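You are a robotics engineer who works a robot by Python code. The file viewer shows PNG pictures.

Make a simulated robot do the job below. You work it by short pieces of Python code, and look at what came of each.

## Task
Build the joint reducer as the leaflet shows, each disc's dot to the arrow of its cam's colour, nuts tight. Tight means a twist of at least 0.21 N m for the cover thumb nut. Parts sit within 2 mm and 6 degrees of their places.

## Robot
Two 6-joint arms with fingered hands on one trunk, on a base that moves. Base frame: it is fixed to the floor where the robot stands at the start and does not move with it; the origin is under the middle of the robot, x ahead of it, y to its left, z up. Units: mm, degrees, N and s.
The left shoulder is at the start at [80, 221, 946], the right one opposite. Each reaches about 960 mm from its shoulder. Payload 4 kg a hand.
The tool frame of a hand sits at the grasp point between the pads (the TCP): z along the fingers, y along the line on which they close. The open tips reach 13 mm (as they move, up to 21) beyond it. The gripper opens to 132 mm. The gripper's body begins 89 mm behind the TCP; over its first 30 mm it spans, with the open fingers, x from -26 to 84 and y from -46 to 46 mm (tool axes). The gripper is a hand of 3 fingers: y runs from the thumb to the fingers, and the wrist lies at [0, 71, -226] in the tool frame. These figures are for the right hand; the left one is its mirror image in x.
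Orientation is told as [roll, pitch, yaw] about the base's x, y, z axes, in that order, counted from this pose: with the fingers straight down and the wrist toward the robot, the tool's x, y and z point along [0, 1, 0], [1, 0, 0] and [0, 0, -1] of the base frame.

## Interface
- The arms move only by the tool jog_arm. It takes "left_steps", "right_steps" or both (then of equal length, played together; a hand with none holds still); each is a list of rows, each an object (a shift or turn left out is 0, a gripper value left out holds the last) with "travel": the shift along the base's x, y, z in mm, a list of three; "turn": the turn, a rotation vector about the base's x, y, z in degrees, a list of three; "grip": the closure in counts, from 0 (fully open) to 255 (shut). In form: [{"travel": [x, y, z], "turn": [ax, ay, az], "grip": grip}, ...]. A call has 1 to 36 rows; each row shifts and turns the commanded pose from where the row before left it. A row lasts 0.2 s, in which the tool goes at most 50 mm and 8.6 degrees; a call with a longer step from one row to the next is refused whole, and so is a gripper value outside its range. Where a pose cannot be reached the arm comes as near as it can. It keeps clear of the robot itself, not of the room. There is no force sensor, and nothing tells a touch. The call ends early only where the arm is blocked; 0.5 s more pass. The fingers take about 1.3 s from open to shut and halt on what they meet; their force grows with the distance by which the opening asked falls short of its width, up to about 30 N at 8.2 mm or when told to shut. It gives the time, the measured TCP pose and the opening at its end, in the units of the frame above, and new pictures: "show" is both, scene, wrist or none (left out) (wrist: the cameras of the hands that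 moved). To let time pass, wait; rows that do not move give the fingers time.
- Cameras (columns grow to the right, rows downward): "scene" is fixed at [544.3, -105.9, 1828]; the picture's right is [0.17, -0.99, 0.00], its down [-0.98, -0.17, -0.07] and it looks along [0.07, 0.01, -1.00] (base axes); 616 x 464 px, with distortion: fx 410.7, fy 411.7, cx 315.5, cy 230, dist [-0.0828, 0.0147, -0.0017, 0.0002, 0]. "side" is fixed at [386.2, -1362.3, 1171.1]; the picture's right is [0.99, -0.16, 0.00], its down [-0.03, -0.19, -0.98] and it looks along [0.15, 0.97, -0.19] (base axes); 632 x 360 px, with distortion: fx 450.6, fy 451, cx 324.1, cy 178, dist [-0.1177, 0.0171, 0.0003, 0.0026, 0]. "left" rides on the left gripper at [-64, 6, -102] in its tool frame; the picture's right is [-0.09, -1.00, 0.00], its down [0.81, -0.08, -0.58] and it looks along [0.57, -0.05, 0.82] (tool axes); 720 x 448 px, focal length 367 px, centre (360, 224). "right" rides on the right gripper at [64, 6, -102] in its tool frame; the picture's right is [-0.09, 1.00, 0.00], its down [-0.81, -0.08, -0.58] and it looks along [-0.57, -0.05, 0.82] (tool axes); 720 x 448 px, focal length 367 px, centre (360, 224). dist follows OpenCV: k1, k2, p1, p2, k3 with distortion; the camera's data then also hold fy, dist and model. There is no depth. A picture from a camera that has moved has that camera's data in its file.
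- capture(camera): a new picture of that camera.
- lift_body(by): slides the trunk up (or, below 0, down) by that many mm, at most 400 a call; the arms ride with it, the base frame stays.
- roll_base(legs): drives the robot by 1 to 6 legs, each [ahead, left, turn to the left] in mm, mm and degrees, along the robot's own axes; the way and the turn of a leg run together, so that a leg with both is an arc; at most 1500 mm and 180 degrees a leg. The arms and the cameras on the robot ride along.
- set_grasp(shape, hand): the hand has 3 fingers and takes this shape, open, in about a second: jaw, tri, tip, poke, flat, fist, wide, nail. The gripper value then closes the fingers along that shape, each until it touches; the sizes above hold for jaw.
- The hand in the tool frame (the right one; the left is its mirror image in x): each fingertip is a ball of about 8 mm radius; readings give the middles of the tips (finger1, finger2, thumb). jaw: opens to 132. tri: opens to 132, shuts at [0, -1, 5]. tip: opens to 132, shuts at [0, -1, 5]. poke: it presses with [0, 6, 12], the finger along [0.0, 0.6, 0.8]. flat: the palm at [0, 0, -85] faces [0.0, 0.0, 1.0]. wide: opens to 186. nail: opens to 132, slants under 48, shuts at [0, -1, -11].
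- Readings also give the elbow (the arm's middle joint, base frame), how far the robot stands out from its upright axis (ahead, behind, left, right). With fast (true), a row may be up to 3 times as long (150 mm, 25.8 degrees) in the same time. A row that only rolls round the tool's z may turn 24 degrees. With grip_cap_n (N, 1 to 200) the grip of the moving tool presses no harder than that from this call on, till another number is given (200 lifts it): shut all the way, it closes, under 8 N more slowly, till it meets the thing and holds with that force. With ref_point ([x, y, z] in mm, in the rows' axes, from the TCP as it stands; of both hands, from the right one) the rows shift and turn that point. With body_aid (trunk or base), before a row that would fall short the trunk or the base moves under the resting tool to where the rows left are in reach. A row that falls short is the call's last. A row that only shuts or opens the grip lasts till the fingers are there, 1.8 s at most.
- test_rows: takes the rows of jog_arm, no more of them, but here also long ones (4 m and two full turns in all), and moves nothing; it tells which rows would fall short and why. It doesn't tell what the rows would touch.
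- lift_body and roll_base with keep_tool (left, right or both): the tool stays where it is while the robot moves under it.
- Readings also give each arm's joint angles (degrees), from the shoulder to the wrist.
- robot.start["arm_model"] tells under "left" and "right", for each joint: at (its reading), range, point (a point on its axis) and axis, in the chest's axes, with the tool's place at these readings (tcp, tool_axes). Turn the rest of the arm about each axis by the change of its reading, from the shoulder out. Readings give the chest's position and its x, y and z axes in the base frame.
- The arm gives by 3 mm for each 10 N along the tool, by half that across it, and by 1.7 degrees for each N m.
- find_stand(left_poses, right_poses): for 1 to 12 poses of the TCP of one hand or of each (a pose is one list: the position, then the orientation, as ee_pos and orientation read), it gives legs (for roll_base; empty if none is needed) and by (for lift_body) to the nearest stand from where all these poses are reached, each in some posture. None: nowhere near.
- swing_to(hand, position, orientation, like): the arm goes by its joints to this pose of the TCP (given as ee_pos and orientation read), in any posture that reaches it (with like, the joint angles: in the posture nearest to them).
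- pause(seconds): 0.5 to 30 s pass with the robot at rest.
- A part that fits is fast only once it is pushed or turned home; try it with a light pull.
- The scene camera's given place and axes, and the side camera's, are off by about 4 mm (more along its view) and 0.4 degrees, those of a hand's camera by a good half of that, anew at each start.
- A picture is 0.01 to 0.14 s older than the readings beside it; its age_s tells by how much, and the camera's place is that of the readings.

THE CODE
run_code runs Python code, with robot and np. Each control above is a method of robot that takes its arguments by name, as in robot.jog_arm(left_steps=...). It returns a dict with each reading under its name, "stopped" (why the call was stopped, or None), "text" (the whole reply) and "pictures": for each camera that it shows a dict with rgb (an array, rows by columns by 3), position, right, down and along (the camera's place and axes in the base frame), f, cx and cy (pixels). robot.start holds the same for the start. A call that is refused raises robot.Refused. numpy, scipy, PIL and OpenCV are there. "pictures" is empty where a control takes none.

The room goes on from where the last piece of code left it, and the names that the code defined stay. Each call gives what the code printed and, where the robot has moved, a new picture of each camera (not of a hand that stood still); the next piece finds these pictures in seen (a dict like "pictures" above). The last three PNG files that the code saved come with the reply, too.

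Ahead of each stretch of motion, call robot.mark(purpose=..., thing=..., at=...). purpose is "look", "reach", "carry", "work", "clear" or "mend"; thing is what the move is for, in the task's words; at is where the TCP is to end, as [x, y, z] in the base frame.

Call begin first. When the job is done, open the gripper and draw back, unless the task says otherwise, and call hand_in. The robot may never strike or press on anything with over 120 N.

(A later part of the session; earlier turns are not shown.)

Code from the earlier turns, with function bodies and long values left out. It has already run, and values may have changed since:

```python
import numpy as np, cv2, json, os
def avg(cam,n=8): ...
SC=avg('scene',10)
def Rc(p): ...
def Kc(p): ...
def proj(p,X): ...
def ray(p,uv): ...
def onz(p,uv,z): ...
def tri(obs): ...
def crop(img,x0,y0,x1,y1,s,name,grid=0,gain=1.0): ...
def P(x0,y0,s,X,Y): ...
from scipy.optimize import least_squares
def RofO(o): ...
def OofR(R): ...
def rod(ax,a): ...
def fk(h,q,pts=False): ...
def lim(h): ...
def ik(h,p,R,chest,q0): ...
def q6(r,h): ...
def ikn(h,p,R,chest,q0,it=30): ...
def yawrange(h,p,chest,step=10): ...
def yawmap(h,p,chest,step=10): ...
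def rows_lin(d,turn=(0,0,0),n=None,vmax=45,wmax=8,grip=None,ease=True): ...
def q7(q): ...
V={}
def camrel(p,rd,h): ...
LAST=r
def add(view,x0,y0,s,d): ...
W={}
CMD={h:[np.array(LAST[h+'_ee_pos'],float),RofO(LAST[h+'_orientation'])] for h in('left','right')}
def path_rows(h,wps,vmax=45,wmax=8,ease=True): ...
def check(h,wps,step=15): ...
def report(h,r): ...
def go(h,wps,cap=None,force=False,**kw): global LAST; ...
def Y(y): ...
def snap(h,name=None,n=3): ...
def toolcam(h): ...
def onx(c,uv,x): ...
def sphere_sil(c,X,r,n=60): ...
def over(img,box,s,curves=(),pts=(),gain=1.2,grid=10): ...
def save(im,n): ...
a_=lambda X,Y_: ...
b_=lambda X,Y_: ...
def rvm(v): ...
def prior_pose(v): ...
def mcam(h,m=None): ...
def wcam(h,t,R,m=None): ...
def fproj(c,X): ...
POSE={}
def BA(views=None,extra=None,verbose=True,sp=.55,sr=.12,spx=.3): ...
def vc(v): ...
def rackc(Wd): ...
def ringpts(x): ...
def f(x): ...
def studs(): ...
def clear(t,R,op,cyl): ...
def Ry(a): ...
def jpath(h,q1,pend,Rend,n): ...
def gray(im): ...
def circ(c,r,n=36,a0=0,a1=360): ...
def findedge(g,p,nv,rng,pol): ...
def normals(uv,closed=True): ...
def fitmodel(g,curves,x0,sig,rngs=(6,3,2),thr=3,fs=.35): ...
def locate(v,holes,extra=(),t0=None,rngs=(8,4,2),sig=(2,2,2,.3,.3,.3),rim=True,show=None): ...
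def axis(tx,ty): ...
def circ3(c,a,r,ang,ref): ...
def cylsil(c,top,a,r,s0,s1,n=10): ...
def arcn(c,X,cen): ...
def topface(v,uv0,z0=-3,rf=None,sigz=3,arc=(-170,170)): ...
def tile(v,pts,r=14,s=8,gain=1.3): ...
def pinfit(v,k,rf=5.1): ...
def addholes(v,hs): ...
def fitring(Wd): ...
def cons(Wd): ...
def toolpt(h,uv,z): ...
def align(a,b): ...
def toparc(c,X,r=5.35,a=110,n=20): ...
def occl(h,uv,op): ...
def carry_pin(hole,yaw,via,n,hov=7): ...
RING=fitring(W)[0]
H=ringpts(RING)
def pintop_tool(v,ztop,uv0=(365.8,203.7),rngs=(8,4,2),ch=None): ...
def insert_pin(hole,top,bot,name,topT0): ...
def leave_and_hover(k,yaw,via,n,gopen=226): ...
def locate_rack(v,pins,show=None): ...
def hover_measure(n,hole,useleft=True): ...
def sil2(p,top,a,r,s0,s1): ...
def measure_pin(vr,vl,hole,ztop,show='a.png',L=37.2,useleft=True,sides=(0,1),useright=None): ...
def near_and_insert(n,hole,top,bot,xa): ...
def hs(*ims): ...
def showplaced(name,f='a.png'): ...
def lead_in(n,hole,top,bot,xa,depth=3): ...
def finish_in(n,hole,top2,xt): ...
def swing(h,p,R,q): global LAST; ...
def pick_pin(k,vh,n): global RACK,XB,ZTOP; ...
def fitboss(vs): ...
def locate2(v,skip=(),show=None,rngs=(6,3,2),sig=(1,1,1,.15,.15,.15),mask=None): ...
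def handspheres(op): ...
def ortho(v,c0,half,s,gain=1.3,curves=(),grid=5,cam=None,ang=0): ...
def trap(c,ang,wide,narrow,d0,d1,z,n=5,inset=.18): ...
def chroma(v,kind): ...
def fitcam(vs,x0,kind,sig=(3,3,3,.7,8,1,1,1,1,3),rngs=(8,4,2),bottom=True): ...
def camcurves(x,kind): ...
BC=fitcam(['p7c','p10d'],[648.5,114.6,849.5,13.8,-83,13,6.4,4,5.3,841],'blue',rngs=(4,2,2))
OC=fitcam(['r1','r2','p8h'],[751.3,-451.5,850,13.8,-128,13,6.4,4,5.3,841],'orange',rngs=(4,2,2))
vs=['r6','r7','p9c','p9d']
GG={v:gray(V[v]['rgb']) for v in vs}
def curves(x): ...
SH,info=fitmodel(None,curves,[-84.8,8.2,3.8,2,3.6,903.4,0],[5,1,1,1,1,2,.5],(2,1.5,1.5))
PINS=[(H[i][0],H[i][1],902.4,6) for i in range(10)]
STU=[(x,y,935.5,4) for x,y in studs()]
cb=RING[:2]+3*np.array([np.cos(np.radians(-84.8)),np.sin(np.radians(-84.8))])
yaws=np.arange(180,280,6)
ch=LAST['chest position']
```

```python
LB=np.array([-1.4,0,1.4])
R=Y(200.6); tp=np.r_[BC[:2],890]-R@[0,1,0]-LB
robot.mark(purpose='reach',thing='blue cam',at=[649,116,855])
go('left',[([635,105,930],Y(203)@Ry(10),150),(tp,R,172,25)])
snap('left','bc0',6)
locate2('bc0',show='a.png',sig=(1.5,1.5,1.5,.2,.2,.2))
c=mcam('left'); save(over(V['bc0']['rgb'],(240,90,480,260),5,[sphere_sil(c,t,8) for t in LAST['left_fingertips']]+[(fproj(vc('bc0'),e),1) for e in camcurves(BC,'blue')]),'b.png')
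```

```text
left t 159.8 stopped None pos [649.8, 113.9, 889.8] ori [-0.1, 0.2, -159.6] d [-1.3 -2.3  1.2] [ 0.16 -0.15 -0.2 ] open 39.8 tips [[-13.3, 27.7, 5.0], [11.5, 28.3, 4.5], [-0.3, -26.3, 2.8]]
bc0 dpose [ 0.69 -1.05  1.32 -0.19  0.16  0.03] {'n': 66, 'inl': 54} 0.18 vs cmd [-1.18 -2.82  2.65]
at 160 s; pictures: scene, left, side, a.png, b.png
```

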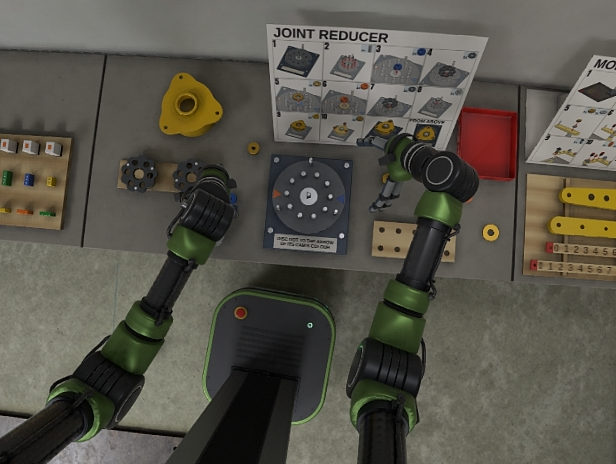

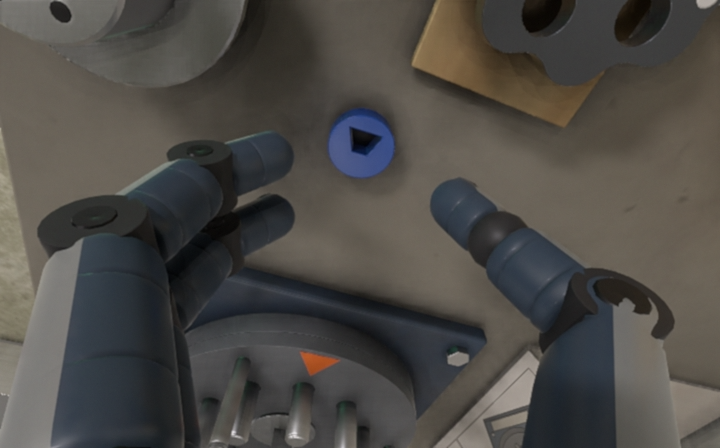

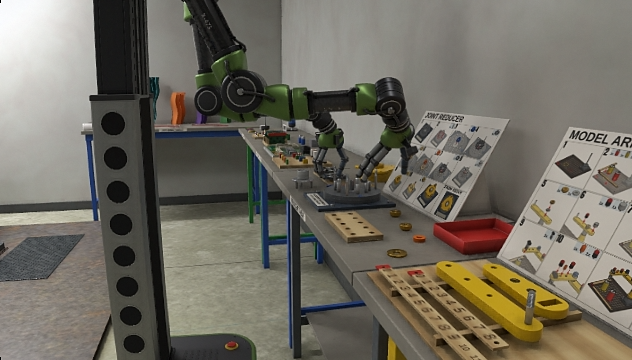

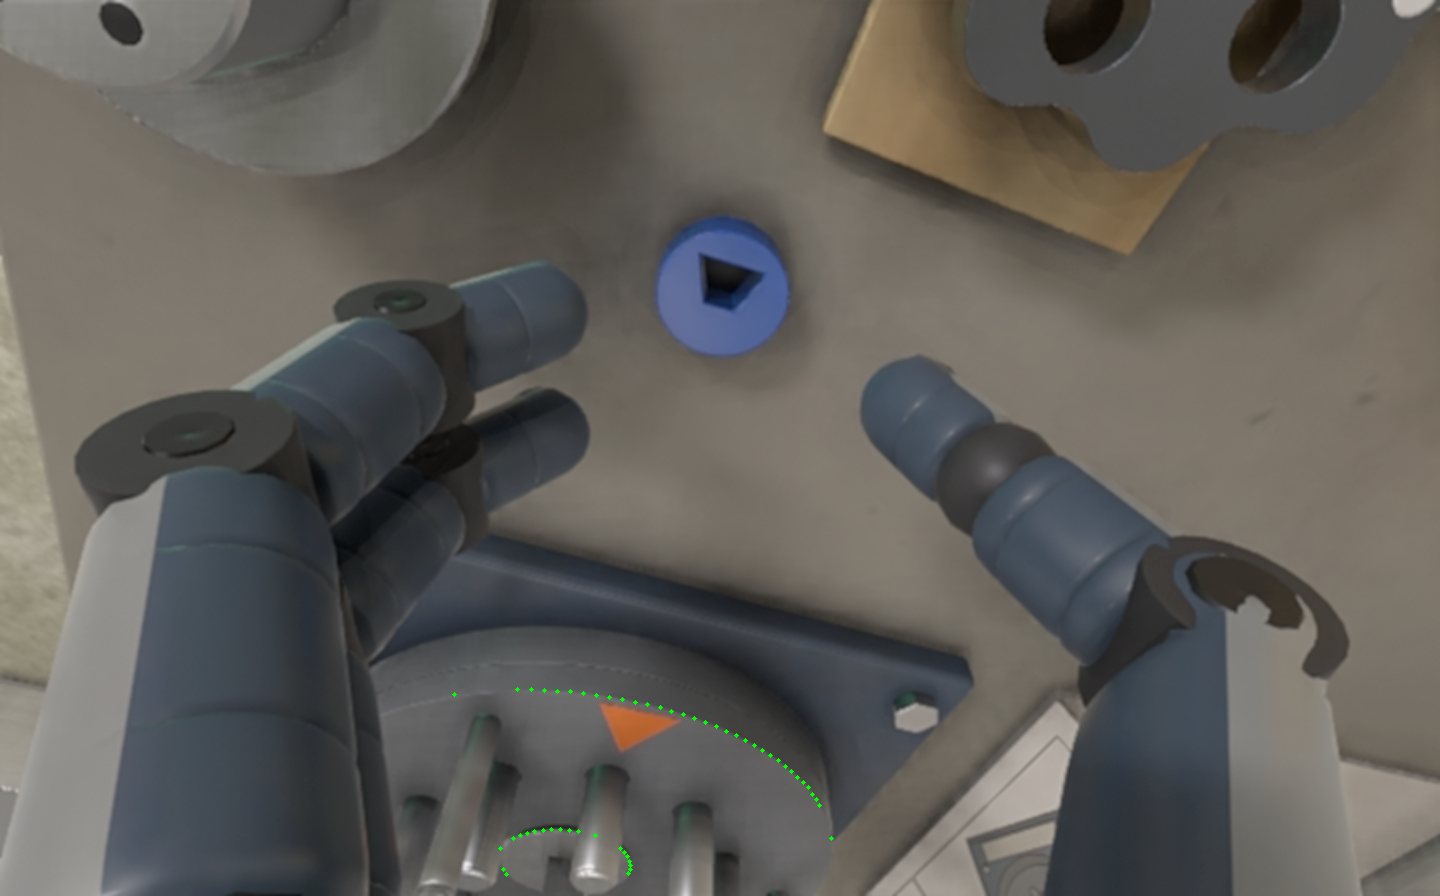

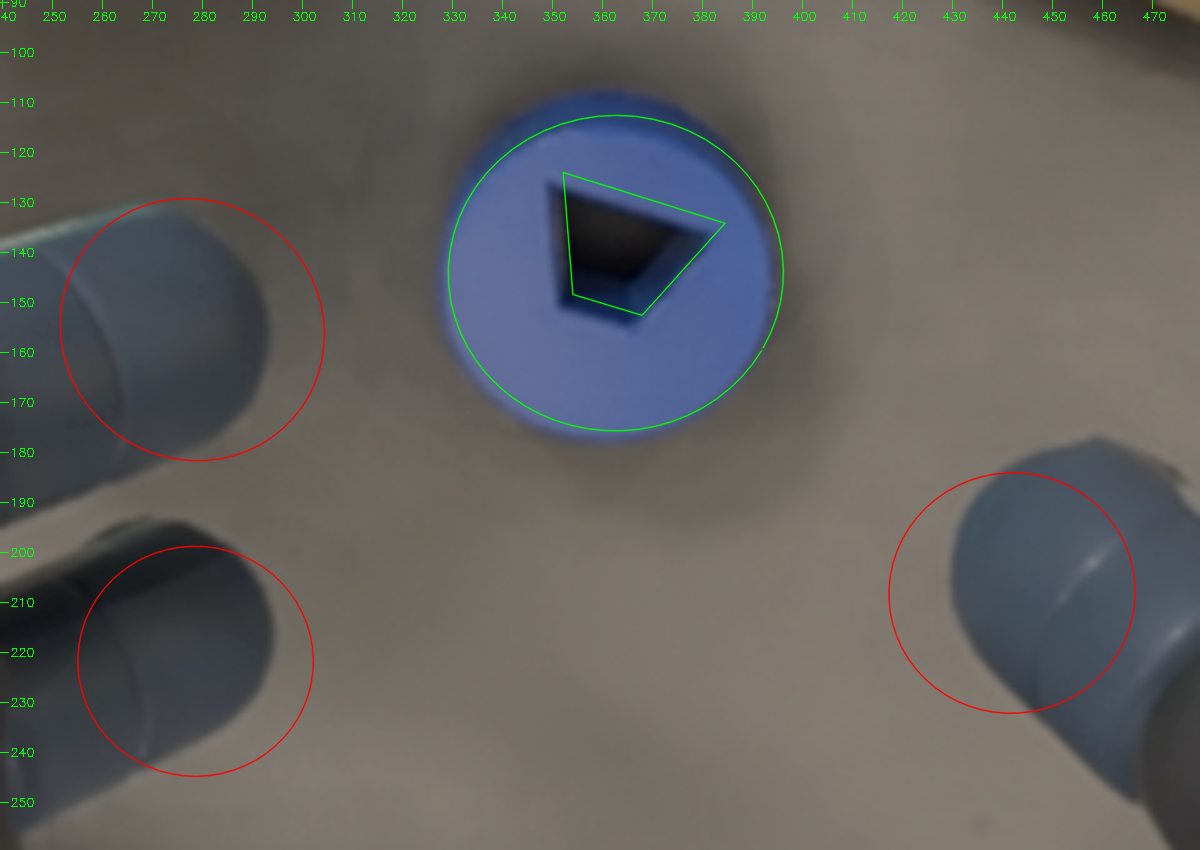

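```python
BC2=fitcam(['p7c','bc0'],[648.3,114.8,850,13.9,-82.2,13.7,6.3,4.5,5.2,841.5],'blue',sig=(3,3,3,.1,8,.2,.2,.2,.2,3),rngs=(5,3,2))
BC3=fitcam(['bc0'],BC2,'blue',sig=(3,3,3,.02,8,.2,.2,.2,.2,3),rngs=(3,2))
t,R=POSE['bc0']
for b in(BC2,BC3): print((R.T@(b[:3]-t)).round(2),'bottom',(R.T@(np.r_[b[:2],b[9]]-t)).round(2))
print(t.round(2))
```

```text
blue [648.41 115.02 849.02  13.86 -82.53  13.72   6.3    4.46   5.31 840.31] 136 120 0.28
blue [648.16 115.12 849.29  13.86 -81.51  13.87   6.42   4.4    5.36 840.67] 68 67 0.18
[-2.11  0.86 42.23] bottom [-2.11  0.85 50.94]
[-2.28  1.05 41.96] bottom [-2.29  1.05 50.58]
[649.96 113.39 891.25]
at 160 s; pictures: none, as the robot has not moved
```

```python
X=np.array([-2.2,0.95,50.7]); d=R@(X-np.array([0,1.3,13.2])); p0=CMD['left'][0]
go('left',[(p0+[d[0],d[1],d[2]+12],None,None,16),(p0+d,None,None,6)])
snap('left','bc1',5)
go('left',[(CMD['left'][0],None,255)],cap=7)
snap('left','bc2',5)
def camtool(v,x0,kind,sig=(3,3,3,8,5,5),rngs=(6,3,2),show=None):
    """held cam in the tool frame: x = centre(3), key angle, tilts"""
    h=V[v]['hand']; m=mcam(h); g1=chroma(v,kind); g2=V[v]['rgb'][...,2 if kind=='blue' else 0].astype(float); op=V[v]['rd'][h+'_opening']
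    def frame(x): return rvm([x[4],x[5],0])@rvm([0,0,x[3]])
    sgn=1 if kind=='blue' else -1
    def geo(x):
        F=frame(x); ci=circ([0,0,0],13.86,48)@F.T+x[:3]; ax=np.array([-3.*sgn,0,0])
        return ci,[E@F.T+x[:3] for E in trap(ax,0,13.75,6.35,4.45,5.3,0,n=6)],ax@F.T+x[:3]
    ci,_,_=geo(np.array(x0,float)); ok=np.ones(48,bool)
    def curves(x):
        ci,Es,ax=geo(x); uv,n=arcn(m,ci,x[:3]); far=n[:,1]>0.25; near=n[:,1]<-0.45
        if 'far' not in G: G['far']=far; G['near']=near
        out=[(uv[G['far']],-1,n[G['far']],g2),(uv[G['near']],-1,n[G['near']],g2)]
        for E in Es: uv,n=arcn(m,E,ax); out.append((uv,1,n,g2))
        return out
    G={}
    x,info=fitmodel(None,curves,x0,sig,rngs); ci,Es,ax=geo(x); print(v,x.round(2),info['n'],info['inl'],round(info['rms'],2),'axis',ax.round(2))
    im=over(V[v]['rgb'],(280,120,440,260),4,[fproj(m,np.r_[ci,ci[:1]])]+[fproj(m,E) for E in Es],gain=1.4)
    return x,frame(x),ax,im
def keyang_tool(h,ang):
    u=CMD[h][1].T@[np.cos(np.radians(ang)),np.sin(np.radians(ang)),0]; return np.degrees(np.arctan2(u[1],u[0]))
ka=keyang_tool('left',-82)
x1,F,ax,i1=camtool('bc1',[0,1.3,4.6,ka,0,0],'blue',sig=(3,3,3,8,.1,.1))
x2,F,ax,i2=camtool('bc2',x1,'blue',sig=(3,3,3,8,3,3))
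save(hs(i1,i2),'a.png')
```

```text
left t 161.0 stopped None pos [649.5, 117.2, 855.2] ori [-0.1, 0.1, -159.5] d [-1.2 -1.1  4.1] [ 0.13 -0.06 -0.1 ] open 41.8 tips [[-11.8, 29.1, 5.4], [11.6, 28.7, 4.7], [-0.2, -30.0, 3.3]]
left t 161.9 stopped None pos [650.7, 117.6, 854.5] ori [0.2, 0.3, -159.5] d [ 0.  -0.7  3.4] [-0.08 -0.35 -0.1 ] open 24.3 tips [[-12.6, 20.0, 4.6], [12.0, 20.1, 5.2], [-0.1, -22.3, 4.5]]
bc1 [ 1.600e+00  2.300e+00  6.880e+00  1.299e+01  2.000e-02 -1.000e-02] 63 54 0.31 axis [-1.33  1.63  6.88]
bc2 [ 0.64  2.83  6.87 12.88  0.4  -0.46] 63 56 0.29 axis [-2.28  2.17  6.85]
at 162 s; pictures: scene, left, side, a.png
```

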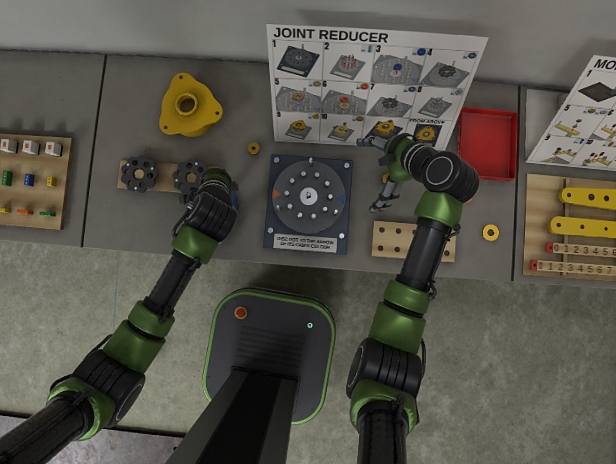

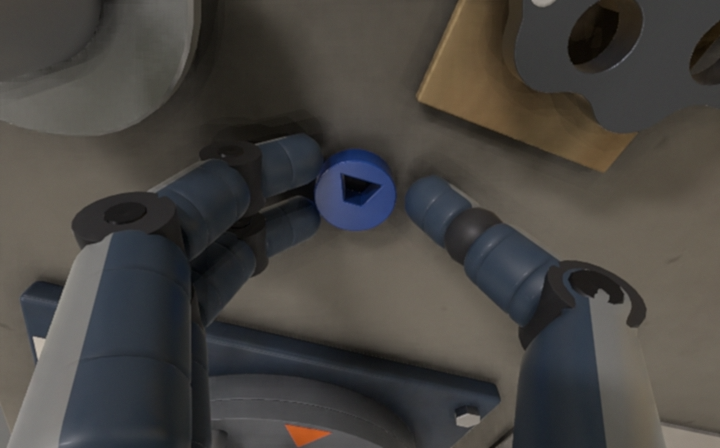

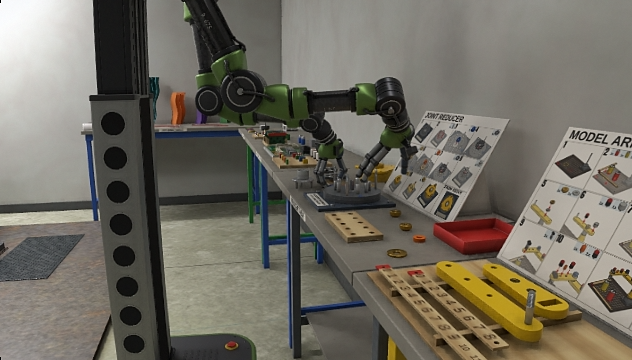

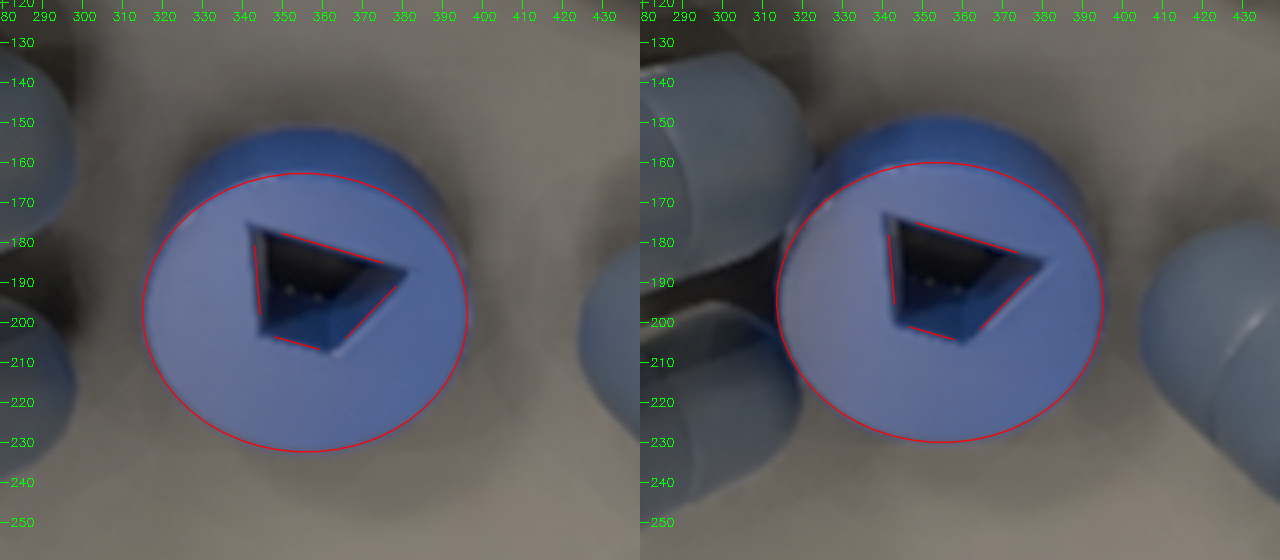

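```python
go('left',[(CMD['left'][0]+[0,0,1.8],None,255),(CMD['left'][0]+[0,0,1.8],None,255),(CMD['left'][0]+[0,0,1.8],None,255)])
snap('left','bc3',5)
x3,F,ax,i3=camtool('bc3',x2,'blue',sig=(3,3,3,8,3,3)); save(i3,'a.png')
```

```text
left t 163.4 stopped None pos [650.2, 118.9, 854.4] ori [-0.1, 0.0, -159.6] d [-0.5  0.6  1.5] [ 0.09  0.04 -0.2 ] open 20.4 tips [[-11.2, 16.7, 4.7], [11.4, 18.5, 4.2], [0.6, -18.2, 3.3]]
bc3 [-0.42  2.49  4.98  8.98  0.97 -2.8 ] 53 44 0.25 axis [-3.38  2.03  4.83]
at 163 s; pictures: scene, left, side, a.png
```

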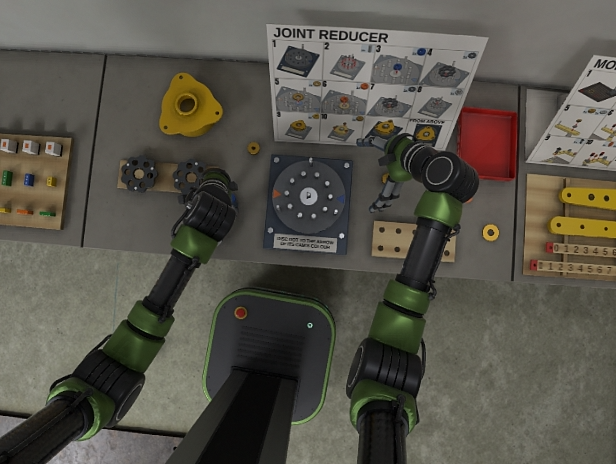

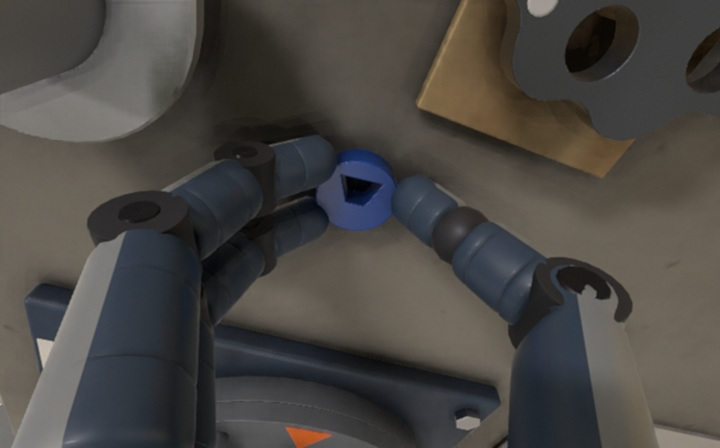

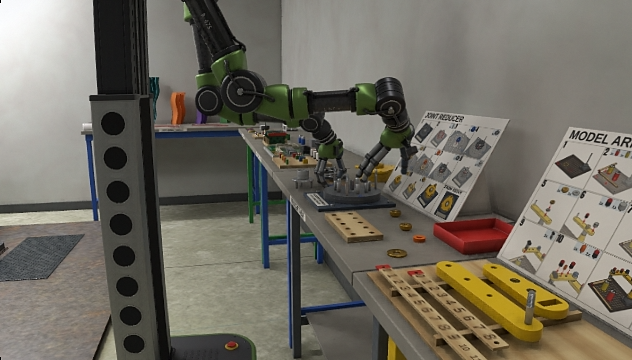

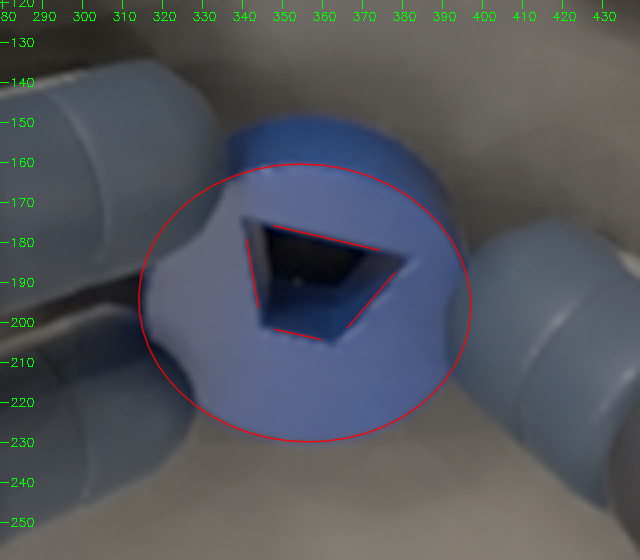

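```python
R=Y(275.2-90+x3[3]); LB=np.array([-1.0,-0.5,1.8]); tp=np.r_[RING[:2],926]-R@[ax[0],ax[1],0]-LB; p0=CMD['left'][0]
robot.mark(purpose='carry',thing='blue cam',at=[float(tp[0]),float(tp[1]),898])
go('left',[(p0+[0,0,16],None,None,8),(p0+[5,-10,60],None,None,30),([678,40,955],Y(198),None,40),([tp[0],tp[1],955],R,None,40),(tp,R,None,15)])
snap('left','bc4',6); snap('right','rm1',6)
x4,F,ax,i4=camtool('bc4',x3,'blue',sig=(3,3,3,8,3,3))
USEBOSS=False; locate2('bc4',show='b.png',sig=(1.5,1.5,1.5,.2,.2,.2))
save(hs(i4,over(V['rm1']['rgb'],(310,220,440,330),6,gain=1.4)),'a.png')
```

```text
left t 166.5 stopped None pos [686.1, -73.5, 924.1] ori [-0.3, -0.1, -165.9] d [ 0.1  0.7 -0.1] [ 0.27  0.17 -0.08] open 20.4 tips [[-11.2, 16.7, 4.7], [11.4, 18.5, 4.2], [0.6, -18.2, 3.3]]
bc4 [-0.06  2.18  5.03  6.08 -0.68 -5.38] 51 37 0.25 axis [-3.03  1.86  4.75]
bc4 dpose [-0.35 -1.59  1.26  0.22 -0.11 -0.12] {'n': 152, 'inl': 91} 0.26 vs cmd [-0.42 -0.93  1.49]
at 167 s; pictures: scene, left, side, b.png, a.png
```

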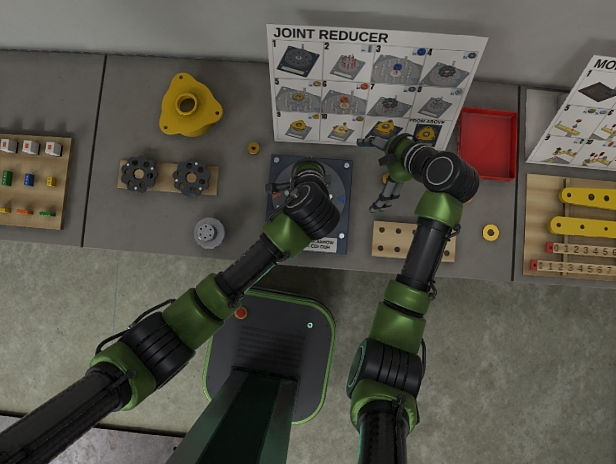

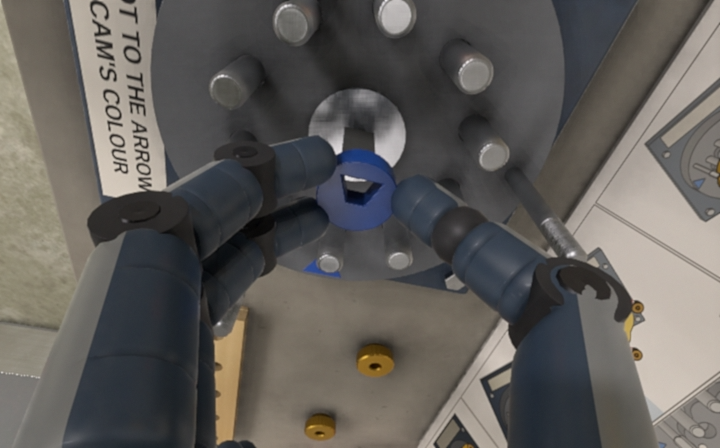

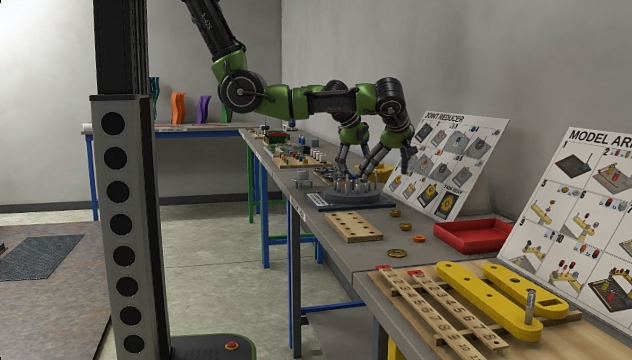

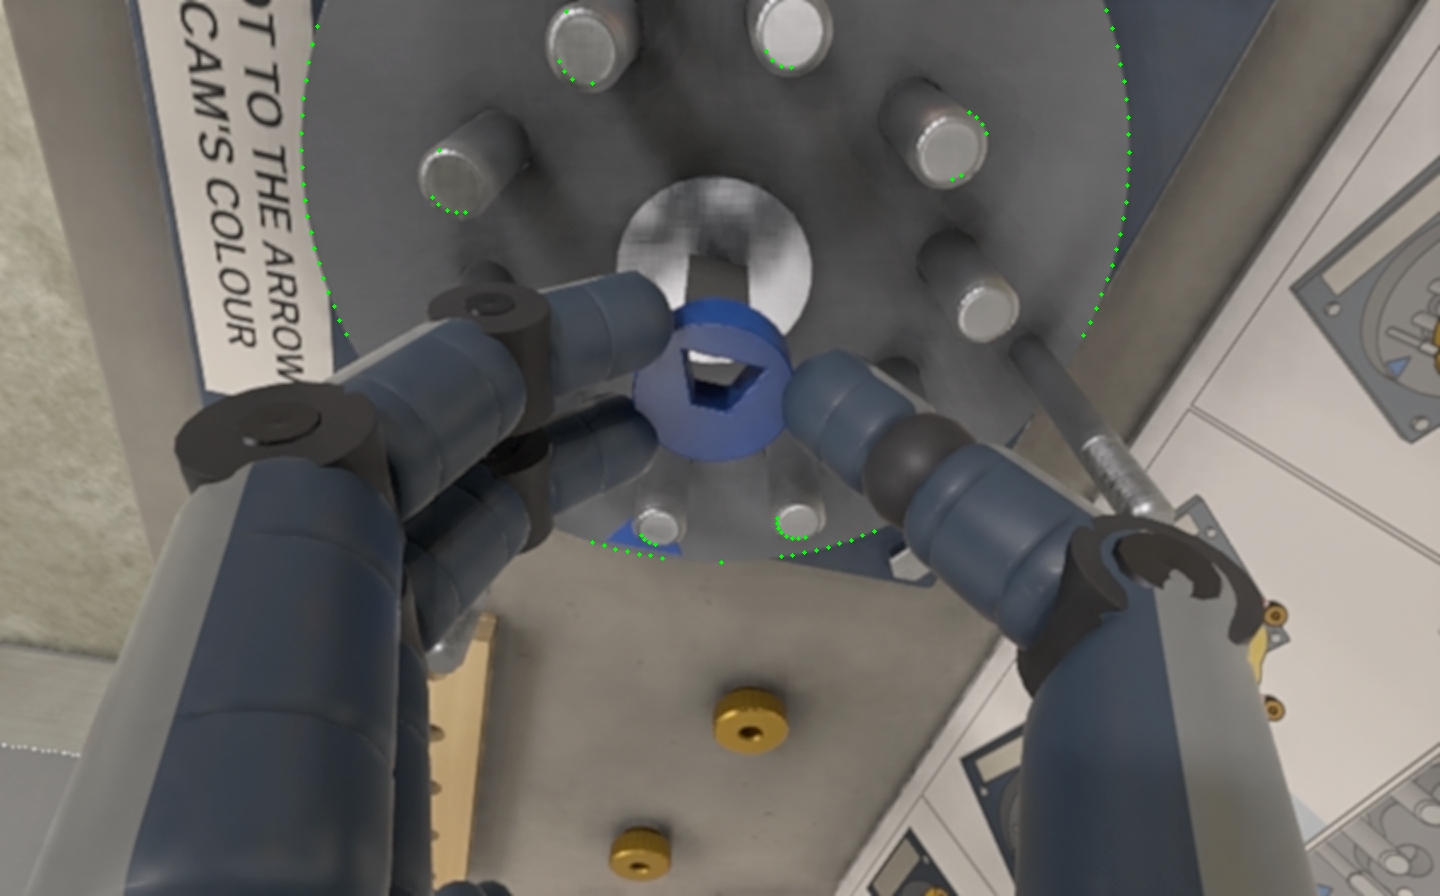

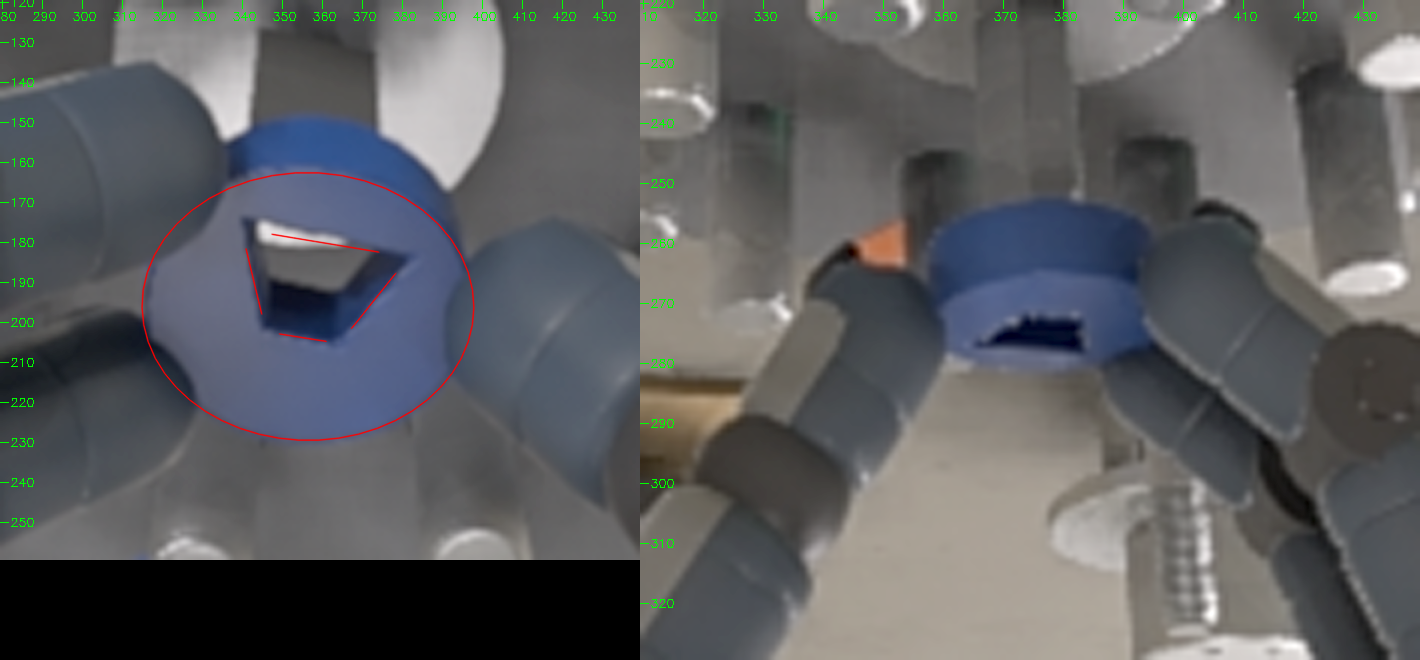

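```python
USEBOSS=True
locate2('bc4',sig=(1.5,1.5,1.5,.2,.2,.2),mask=lambda uv:~((np.abs(uv[:,0]-356)<46)&(uv[:,1]>145)&(uv[:,1]<240)))
USEBOSS=False; locate2('rm1',mask=lambda uv:~((np.abs(uv[:,0]-375)<75)&(uv[:,1]>248))); USEBOSS=True
def camworld(vtop,vimg,vside,kind,x0,HC=8.5):
    sgn=1 if kind=='blue' else -1; ci=2 if kind=='blue' else 0
    cT=vc(vtop); cS=vc(vside); gT=V[vimg]['rgb'][...,ci].astype(float); hT=chroma(vimg,kind); gS=V[vside]['rgb'][...,ci].astype(float); hS=chroma(vside,kind)
    def geo(x):
        F=rvm([x[4],x[5],0])@rvm([0,0,x[3]]); ax=np.array([-3.*sgn,0,0]); return F,ax@F.T+x[:3],[E@F.T+x[:3] for E in trap(ax,0,13.75,6.35,4.45,5.3,0,n=6)]
    def curves(x):
        F,ax,Es=geo(x); n3=F[:,2]; out=[]; b=x[:3]-n3*HC
        for c,g,hh,spans in((cT,gT,hT,((-50,50),(-35,35),(-35,35))),(cS,gS,hS,((-35,35),(-50,50),(-55,55)))):
            d=x[:3]-c['position']
            uv,n=arcn(c,circ3(x[:3],n3,13.86,np.linspace(*spans[0],14),d),x[:3]); out.append((uv,-1,n,hh))
            uv,n=arcn(c,circ3(x[:3],n3,13.86,np.linspace(*spans[1],12),-d),x[:3]); out.append((uv,-1,n,g))
            uv,n=arcn(c,circ3(b,n3,13.86,np.linspace(*spans[2],12),-d),b); out.append((uv,-1,n,hh))
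        for E in Es: uv,n=arcn(cT,E,ax); out.append((uv,1,n,gT))
        return out
    x,info=fitmodel(None,curves,x0,(2,2,2,5,4,4),(4,2,2)); F,ax,Es=geo(x); cu=curves(x); axb=ax-F[:,2]*HC
    print(x.round(2),info['n'],info['inl'],round(info['rms'],2),'hole bottom - shaft top',(axb-np.r_[RING[:2],905.2]).round(2),'key err',round((x[3]-RING[4]+180)%360-180,1))
    us=fproj(cS,x[:3])[0].astype(int)
    save(hs(over(V[vimg]['rgb'],(290,130,430,250),5,[q[0] for q in cu[:3]+cu[6:]],gain=1.4),over(V[vside]['rgb'],(us[0]-35,us[1]-40,us[0]+35,us[1]+20),10,[q[0] for q in cu[3:6]],gain=1.4)),'a.png')
    return x,F,axb
t,R=POSE['bc4']; xw,F,axb=camworld('bc4','bc3','rm1','blue',np.r_[t+R@x3[:3],-84.8,0,0]); print((R.T@(xw[:3]-t)).round(2))
```

```text
bc4 dpose [ 0.08 -1.42  1.26  0.15  0.15 -0.03] {'n': 177, 'inl': 105} 0.26 vs cmd [ 0.   -0.76  1.49]
rm1 dpose [-0.18  1.13 -0.53 -0.02 -0.07  0.07] {'n': 163, 'inl': 125} 0.23 vs cmd [-1.98 -0.55  0.92]
[ 6.8397e+02 -7.5870e+01  9.1928e+02 -8.5280e+01  1.4800e+00  2.9000e-01] 97 84 0.28 hole bottom - shaft top [ 1.43 -0.78  5.66] key err -0.5
[0.47 2.22 6.42]
at 167 s; pictures: a.png
```

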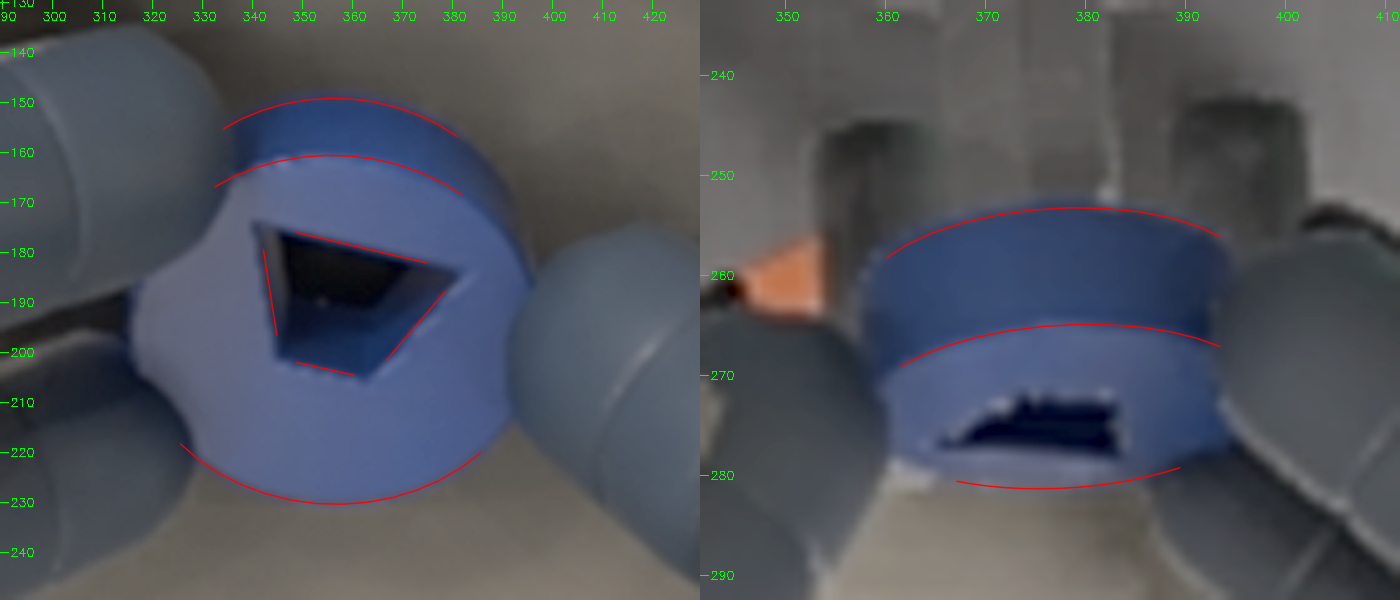

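```python
p0=CMD['left'][0]; e=axb-np.r_[RING[:2],905.2]; cT=R.T@(xw[:3]-t)
go('left',[(p0-e+[0,0,2],None,None,4),(p0-e+[0,0,-7],None,None,3)],ease=False)
snap('left','bc5',6); snap('right','rm2',6)
locate2('bc5',sig=(1.5,1.5,1.5,.2,.2,.2),mask=lambda uv:~((np.abs(uv[:,0]-356)<46)&(uv[:,1]>145)&(uv[:,1]<240)))
t,R=POSE['bc5']; print('cam centre rel ring',(t+R@cT-RING[:3]).round(2))
save(hs(over(V['bc5']['rgb'],(290,130,430,250),5,gain=1.4),over(V['rm2']['rgb'],(320,210,430,300),7,gain=1.4)),'a.png')
```

```text
left t 167.9 stopped None pos [684.4, -73.6, 912.0] ori [-0.3, -0.1, -165.8] d [-0.2 -0.2  0.5] [0.27 0.17 0.02] open 20.4 tips [[-11.2, 16.7, 4.7], [11.4, 18.5, 4.2], [0.6, -18.2, 3.3]]
bc5 dpose [ 0.07 -1.38  1.53  0.22  0.1  -0.11] {'n': 181, 'inl': 108} 0.24 vs cmd [-0.64 -1.57  2.43]
cam centre rel ring [-0.34 -4.01 34.15]
at 168 s; pictures: scene, left, side, a.png
```

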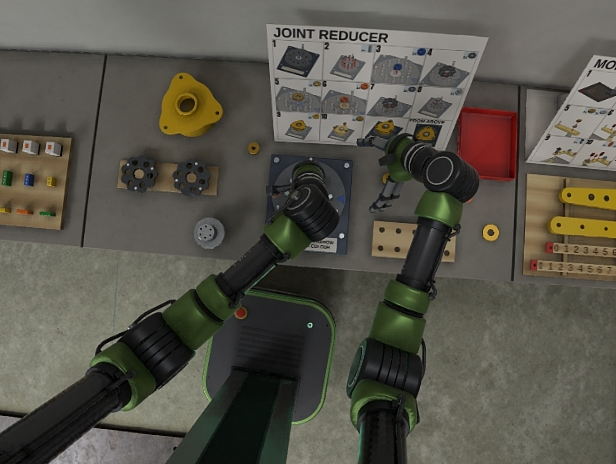

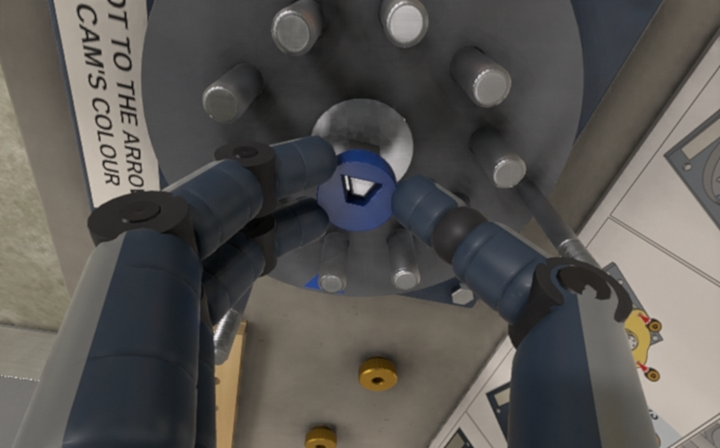

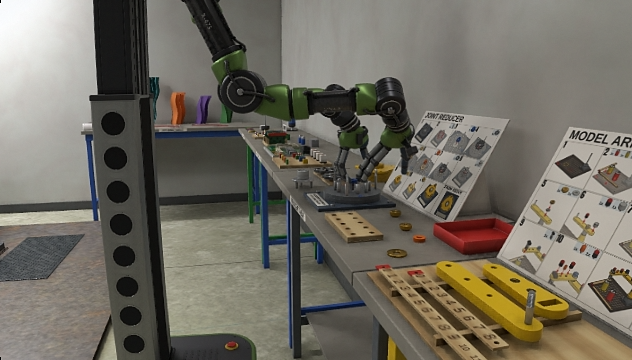

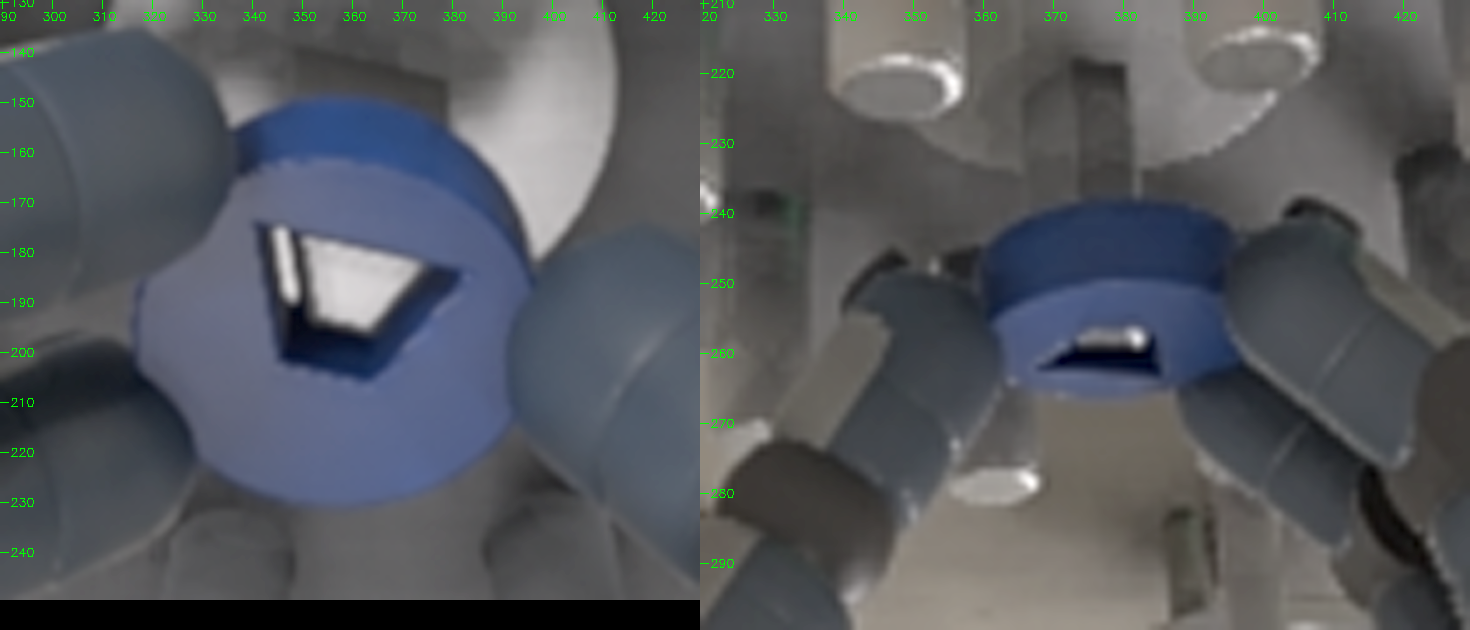

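```python
p0=CMD['left'][0]
go('left',[(p0+[0.4,0.7,-17],None,None,4.5)],ease=False)
snap('right','rm3',3)
robot.mark(purpose='clear',thing='blue cam',at=[684,-73,955])
go('left',[(CMD['left'][0],None,198)])
snap('left','bc6',5); snap('right','rm4',6)
POSE['rm4']=POSE['rm1']; c=vc('rm4')
save(hs(over(V['bc6']['rgb'],(280,110,440,250),4,gain=1.4),over(V['rm3']['rgb'],(320,180,430,270),5,gain=1.4),over(V['rm4']['rgb'],(320,180,430,270),6,[fproj(c,circ(np.r_[cb,RING[2]+10.55],13.86))],gain=1.4)),'a.png')
```

```text
left t 169.8 stopped None pos [683.2, -73.4, 896.4] ori [-0.2, 0.0, -165.9] d [-1.8 -0.7  1.9] [ 0.19  0.05 -0.08] open 20.5 tips [[-11.2, 16.7, 4.7], [11.5, 17.5, 4.7], [1.1, -18.5, 4.8]]
left t 170.8 stopped None pos [681.7, -71.2, 895.9] ori [-0.3, -0.1, -165.8] d [-3.3  1.5  1.4] [0.27 0.17 0.02] open 26.7 tips [[-11.9, 20.5, 5.1], [11.7, 21.9, 5.4], [-0.6, -22.9, 5.2]]
at 171 s; pictures: scene, left, side, a.png
```

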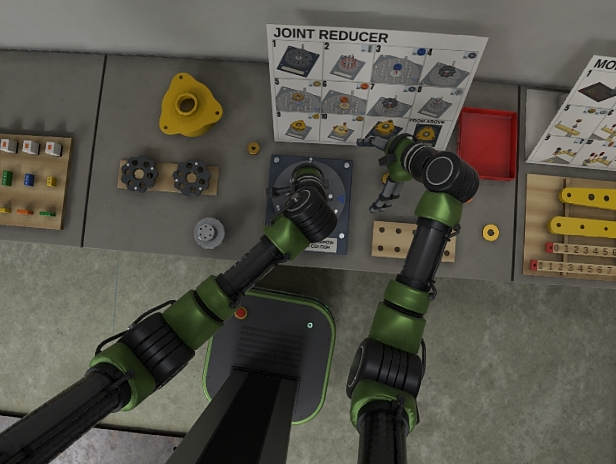

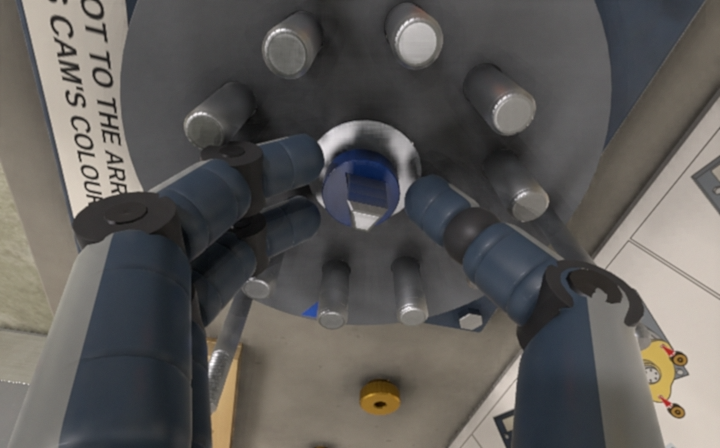

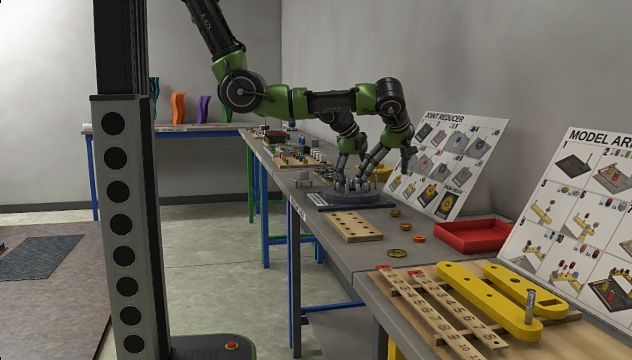

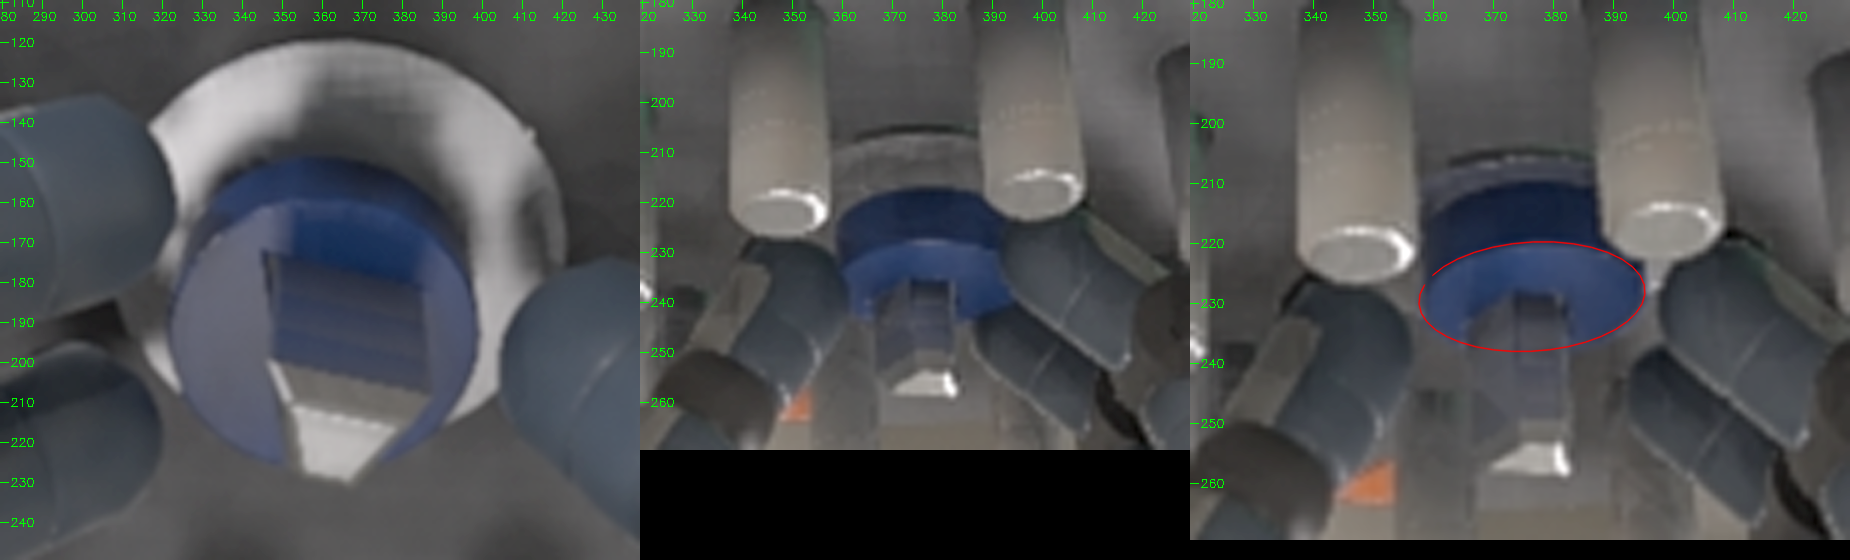

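```python
# local calibration of the scene camera from points known through the hand cameras
a=lambda X,Y_:P(255,140,10,X,Y_); b=lambda X,Y_:P(360,155,8,X,Y_); e_=lambda X,Y_:P(110,145,10,X,Y_); f_=lambda X,Y_:P(150,65,10,X,Y_)
cor=[(H[0],a(748,580)),(H[1],a(718,453)),(H[2],a(619,368)),(H[3],a(488,361)),(H[4],a(375,427)),(H[5],a(326,546)),(H[6],a(355,675)),(H[7],a(455,760)),(H[8],a(586,771)),(H[9],a(700,703)),
(W['n0'],b(724,783)),(W['f0'],b(732,633)),(W['f4'],b(190,591)),(W['n4'],b(180,744)),(np.r_[OC[:2],850.3],b(856,334)),(np.r_[648.3,115.1,849.8],e_(1205,540))]
def scam(x):
    c=dict(SC); M=Rc(SC)@rvm(x[3:]).T; c.update(position=SC['position']+x[:3],right=M[0],down=M[1],along=M[2]); return c
rr=least_squares(lambda x:np.r_[np.concatenate([proj(scam(x),X)[0]-uv for X,uv in cor])/.2,x[:3]/5,x[3:]/.4],np.zeros(6)); SC2=scam(rr.x); print(rr.x.round(2),np.abs(rr.fun[:-6]).max()*.2)
ZD=866
for nm,cen,dots in(('disc1',(815,323),[(862,187),(666,354),(904,437)]),('disc2',(288,289),[(180,197),(421,235),(256,432)])):
    D=onz(SC2,[e_(*q) for q in dots],ZD); c=D.mean(0); d=D-c
    print(nm,c.round(1),np.hypot(d[:,0],d[:,1]).round(1),(np.degrees(np.arctan2(d[:,1],d[:,0]))%120).round(1))
    globals()[nm.upper()]=np.r_[c,np.mean(np.degrees(np.arctan2(d[:,1],d[:,0]))%120)]
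D=onz(SC2,[f_(309,124),f_(673,481),f_(157,625)],888); c=D.mean(0); d=D-c; print('cover',c.round(1),np.hypot(d[:,0],d[:,1]).round(1),(np.degrees(np.arctan2(d[:,1],d[:,0]))%120).round(1))
D=onz(SC2,[e_(959,815),e_(1006,846),e_(1004,903),e_(952,927),e_(905,895),e_(910,838)],897); c=D.mean(0); d=D-c; print('hub',c.round(1),np.hypot(d[:,0],d[:,1]).round(1),(np.degrees(np.arctan2(d[:,1],d[:,0]))%60).round(1))
print('washer',onz(SC2,b(1046,620),845).round(1),'nuts',onz(SC2,[b(224,192),b(600,298),f_(1035,831)],855).round(1))
POSE['l2']=prior_pose(V['l2']); POSE['l1']=prior_pose(V['l1'])
save(hs(*[ortho(v,np.r_[DISC1[:2],ZD],60,4,grid=10) for v in('l1','l2','p9c')]),'a.png')
save(hs(*[ortho(v,np.r_[DISC2[:2],ZD],60,4,grid=10) for v in('l1','l2')],ortho('bc0',np.r_[DISC1[:2],ZD],60,4,grid=10)),'b.png')
```

```text
[-0.45 -6.18  4.37 -0.1   0.32 -0.12] 0.18821744387665262
disc1 [681.3 214.5 866. ] [35.6 35.7 35.7] [110.5 110.4 110.5]
disc2 [669.5 344.1 866. ] [35.3 35.6 35.6] [60.1 60.4 59.9]
cover [846.8 248.8 888. ] [73.8 73.9 73.7] [25.1 25.  24.9]
hub [558.4 146.7 897. ] [12.8 12.8 13.5 12.9 13.  13.2] [7.4 5.8 6.3 6.5 5.1 5. ]
washer [[ 674.3 -524.1  845. ]] nuts [[ 758.8 -252.5  855. ]
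 [ 746.4 -370.2  855. ]
 [ 778.9   81.   855. ]]
at 171 s; pictures: a.png, b.png
```

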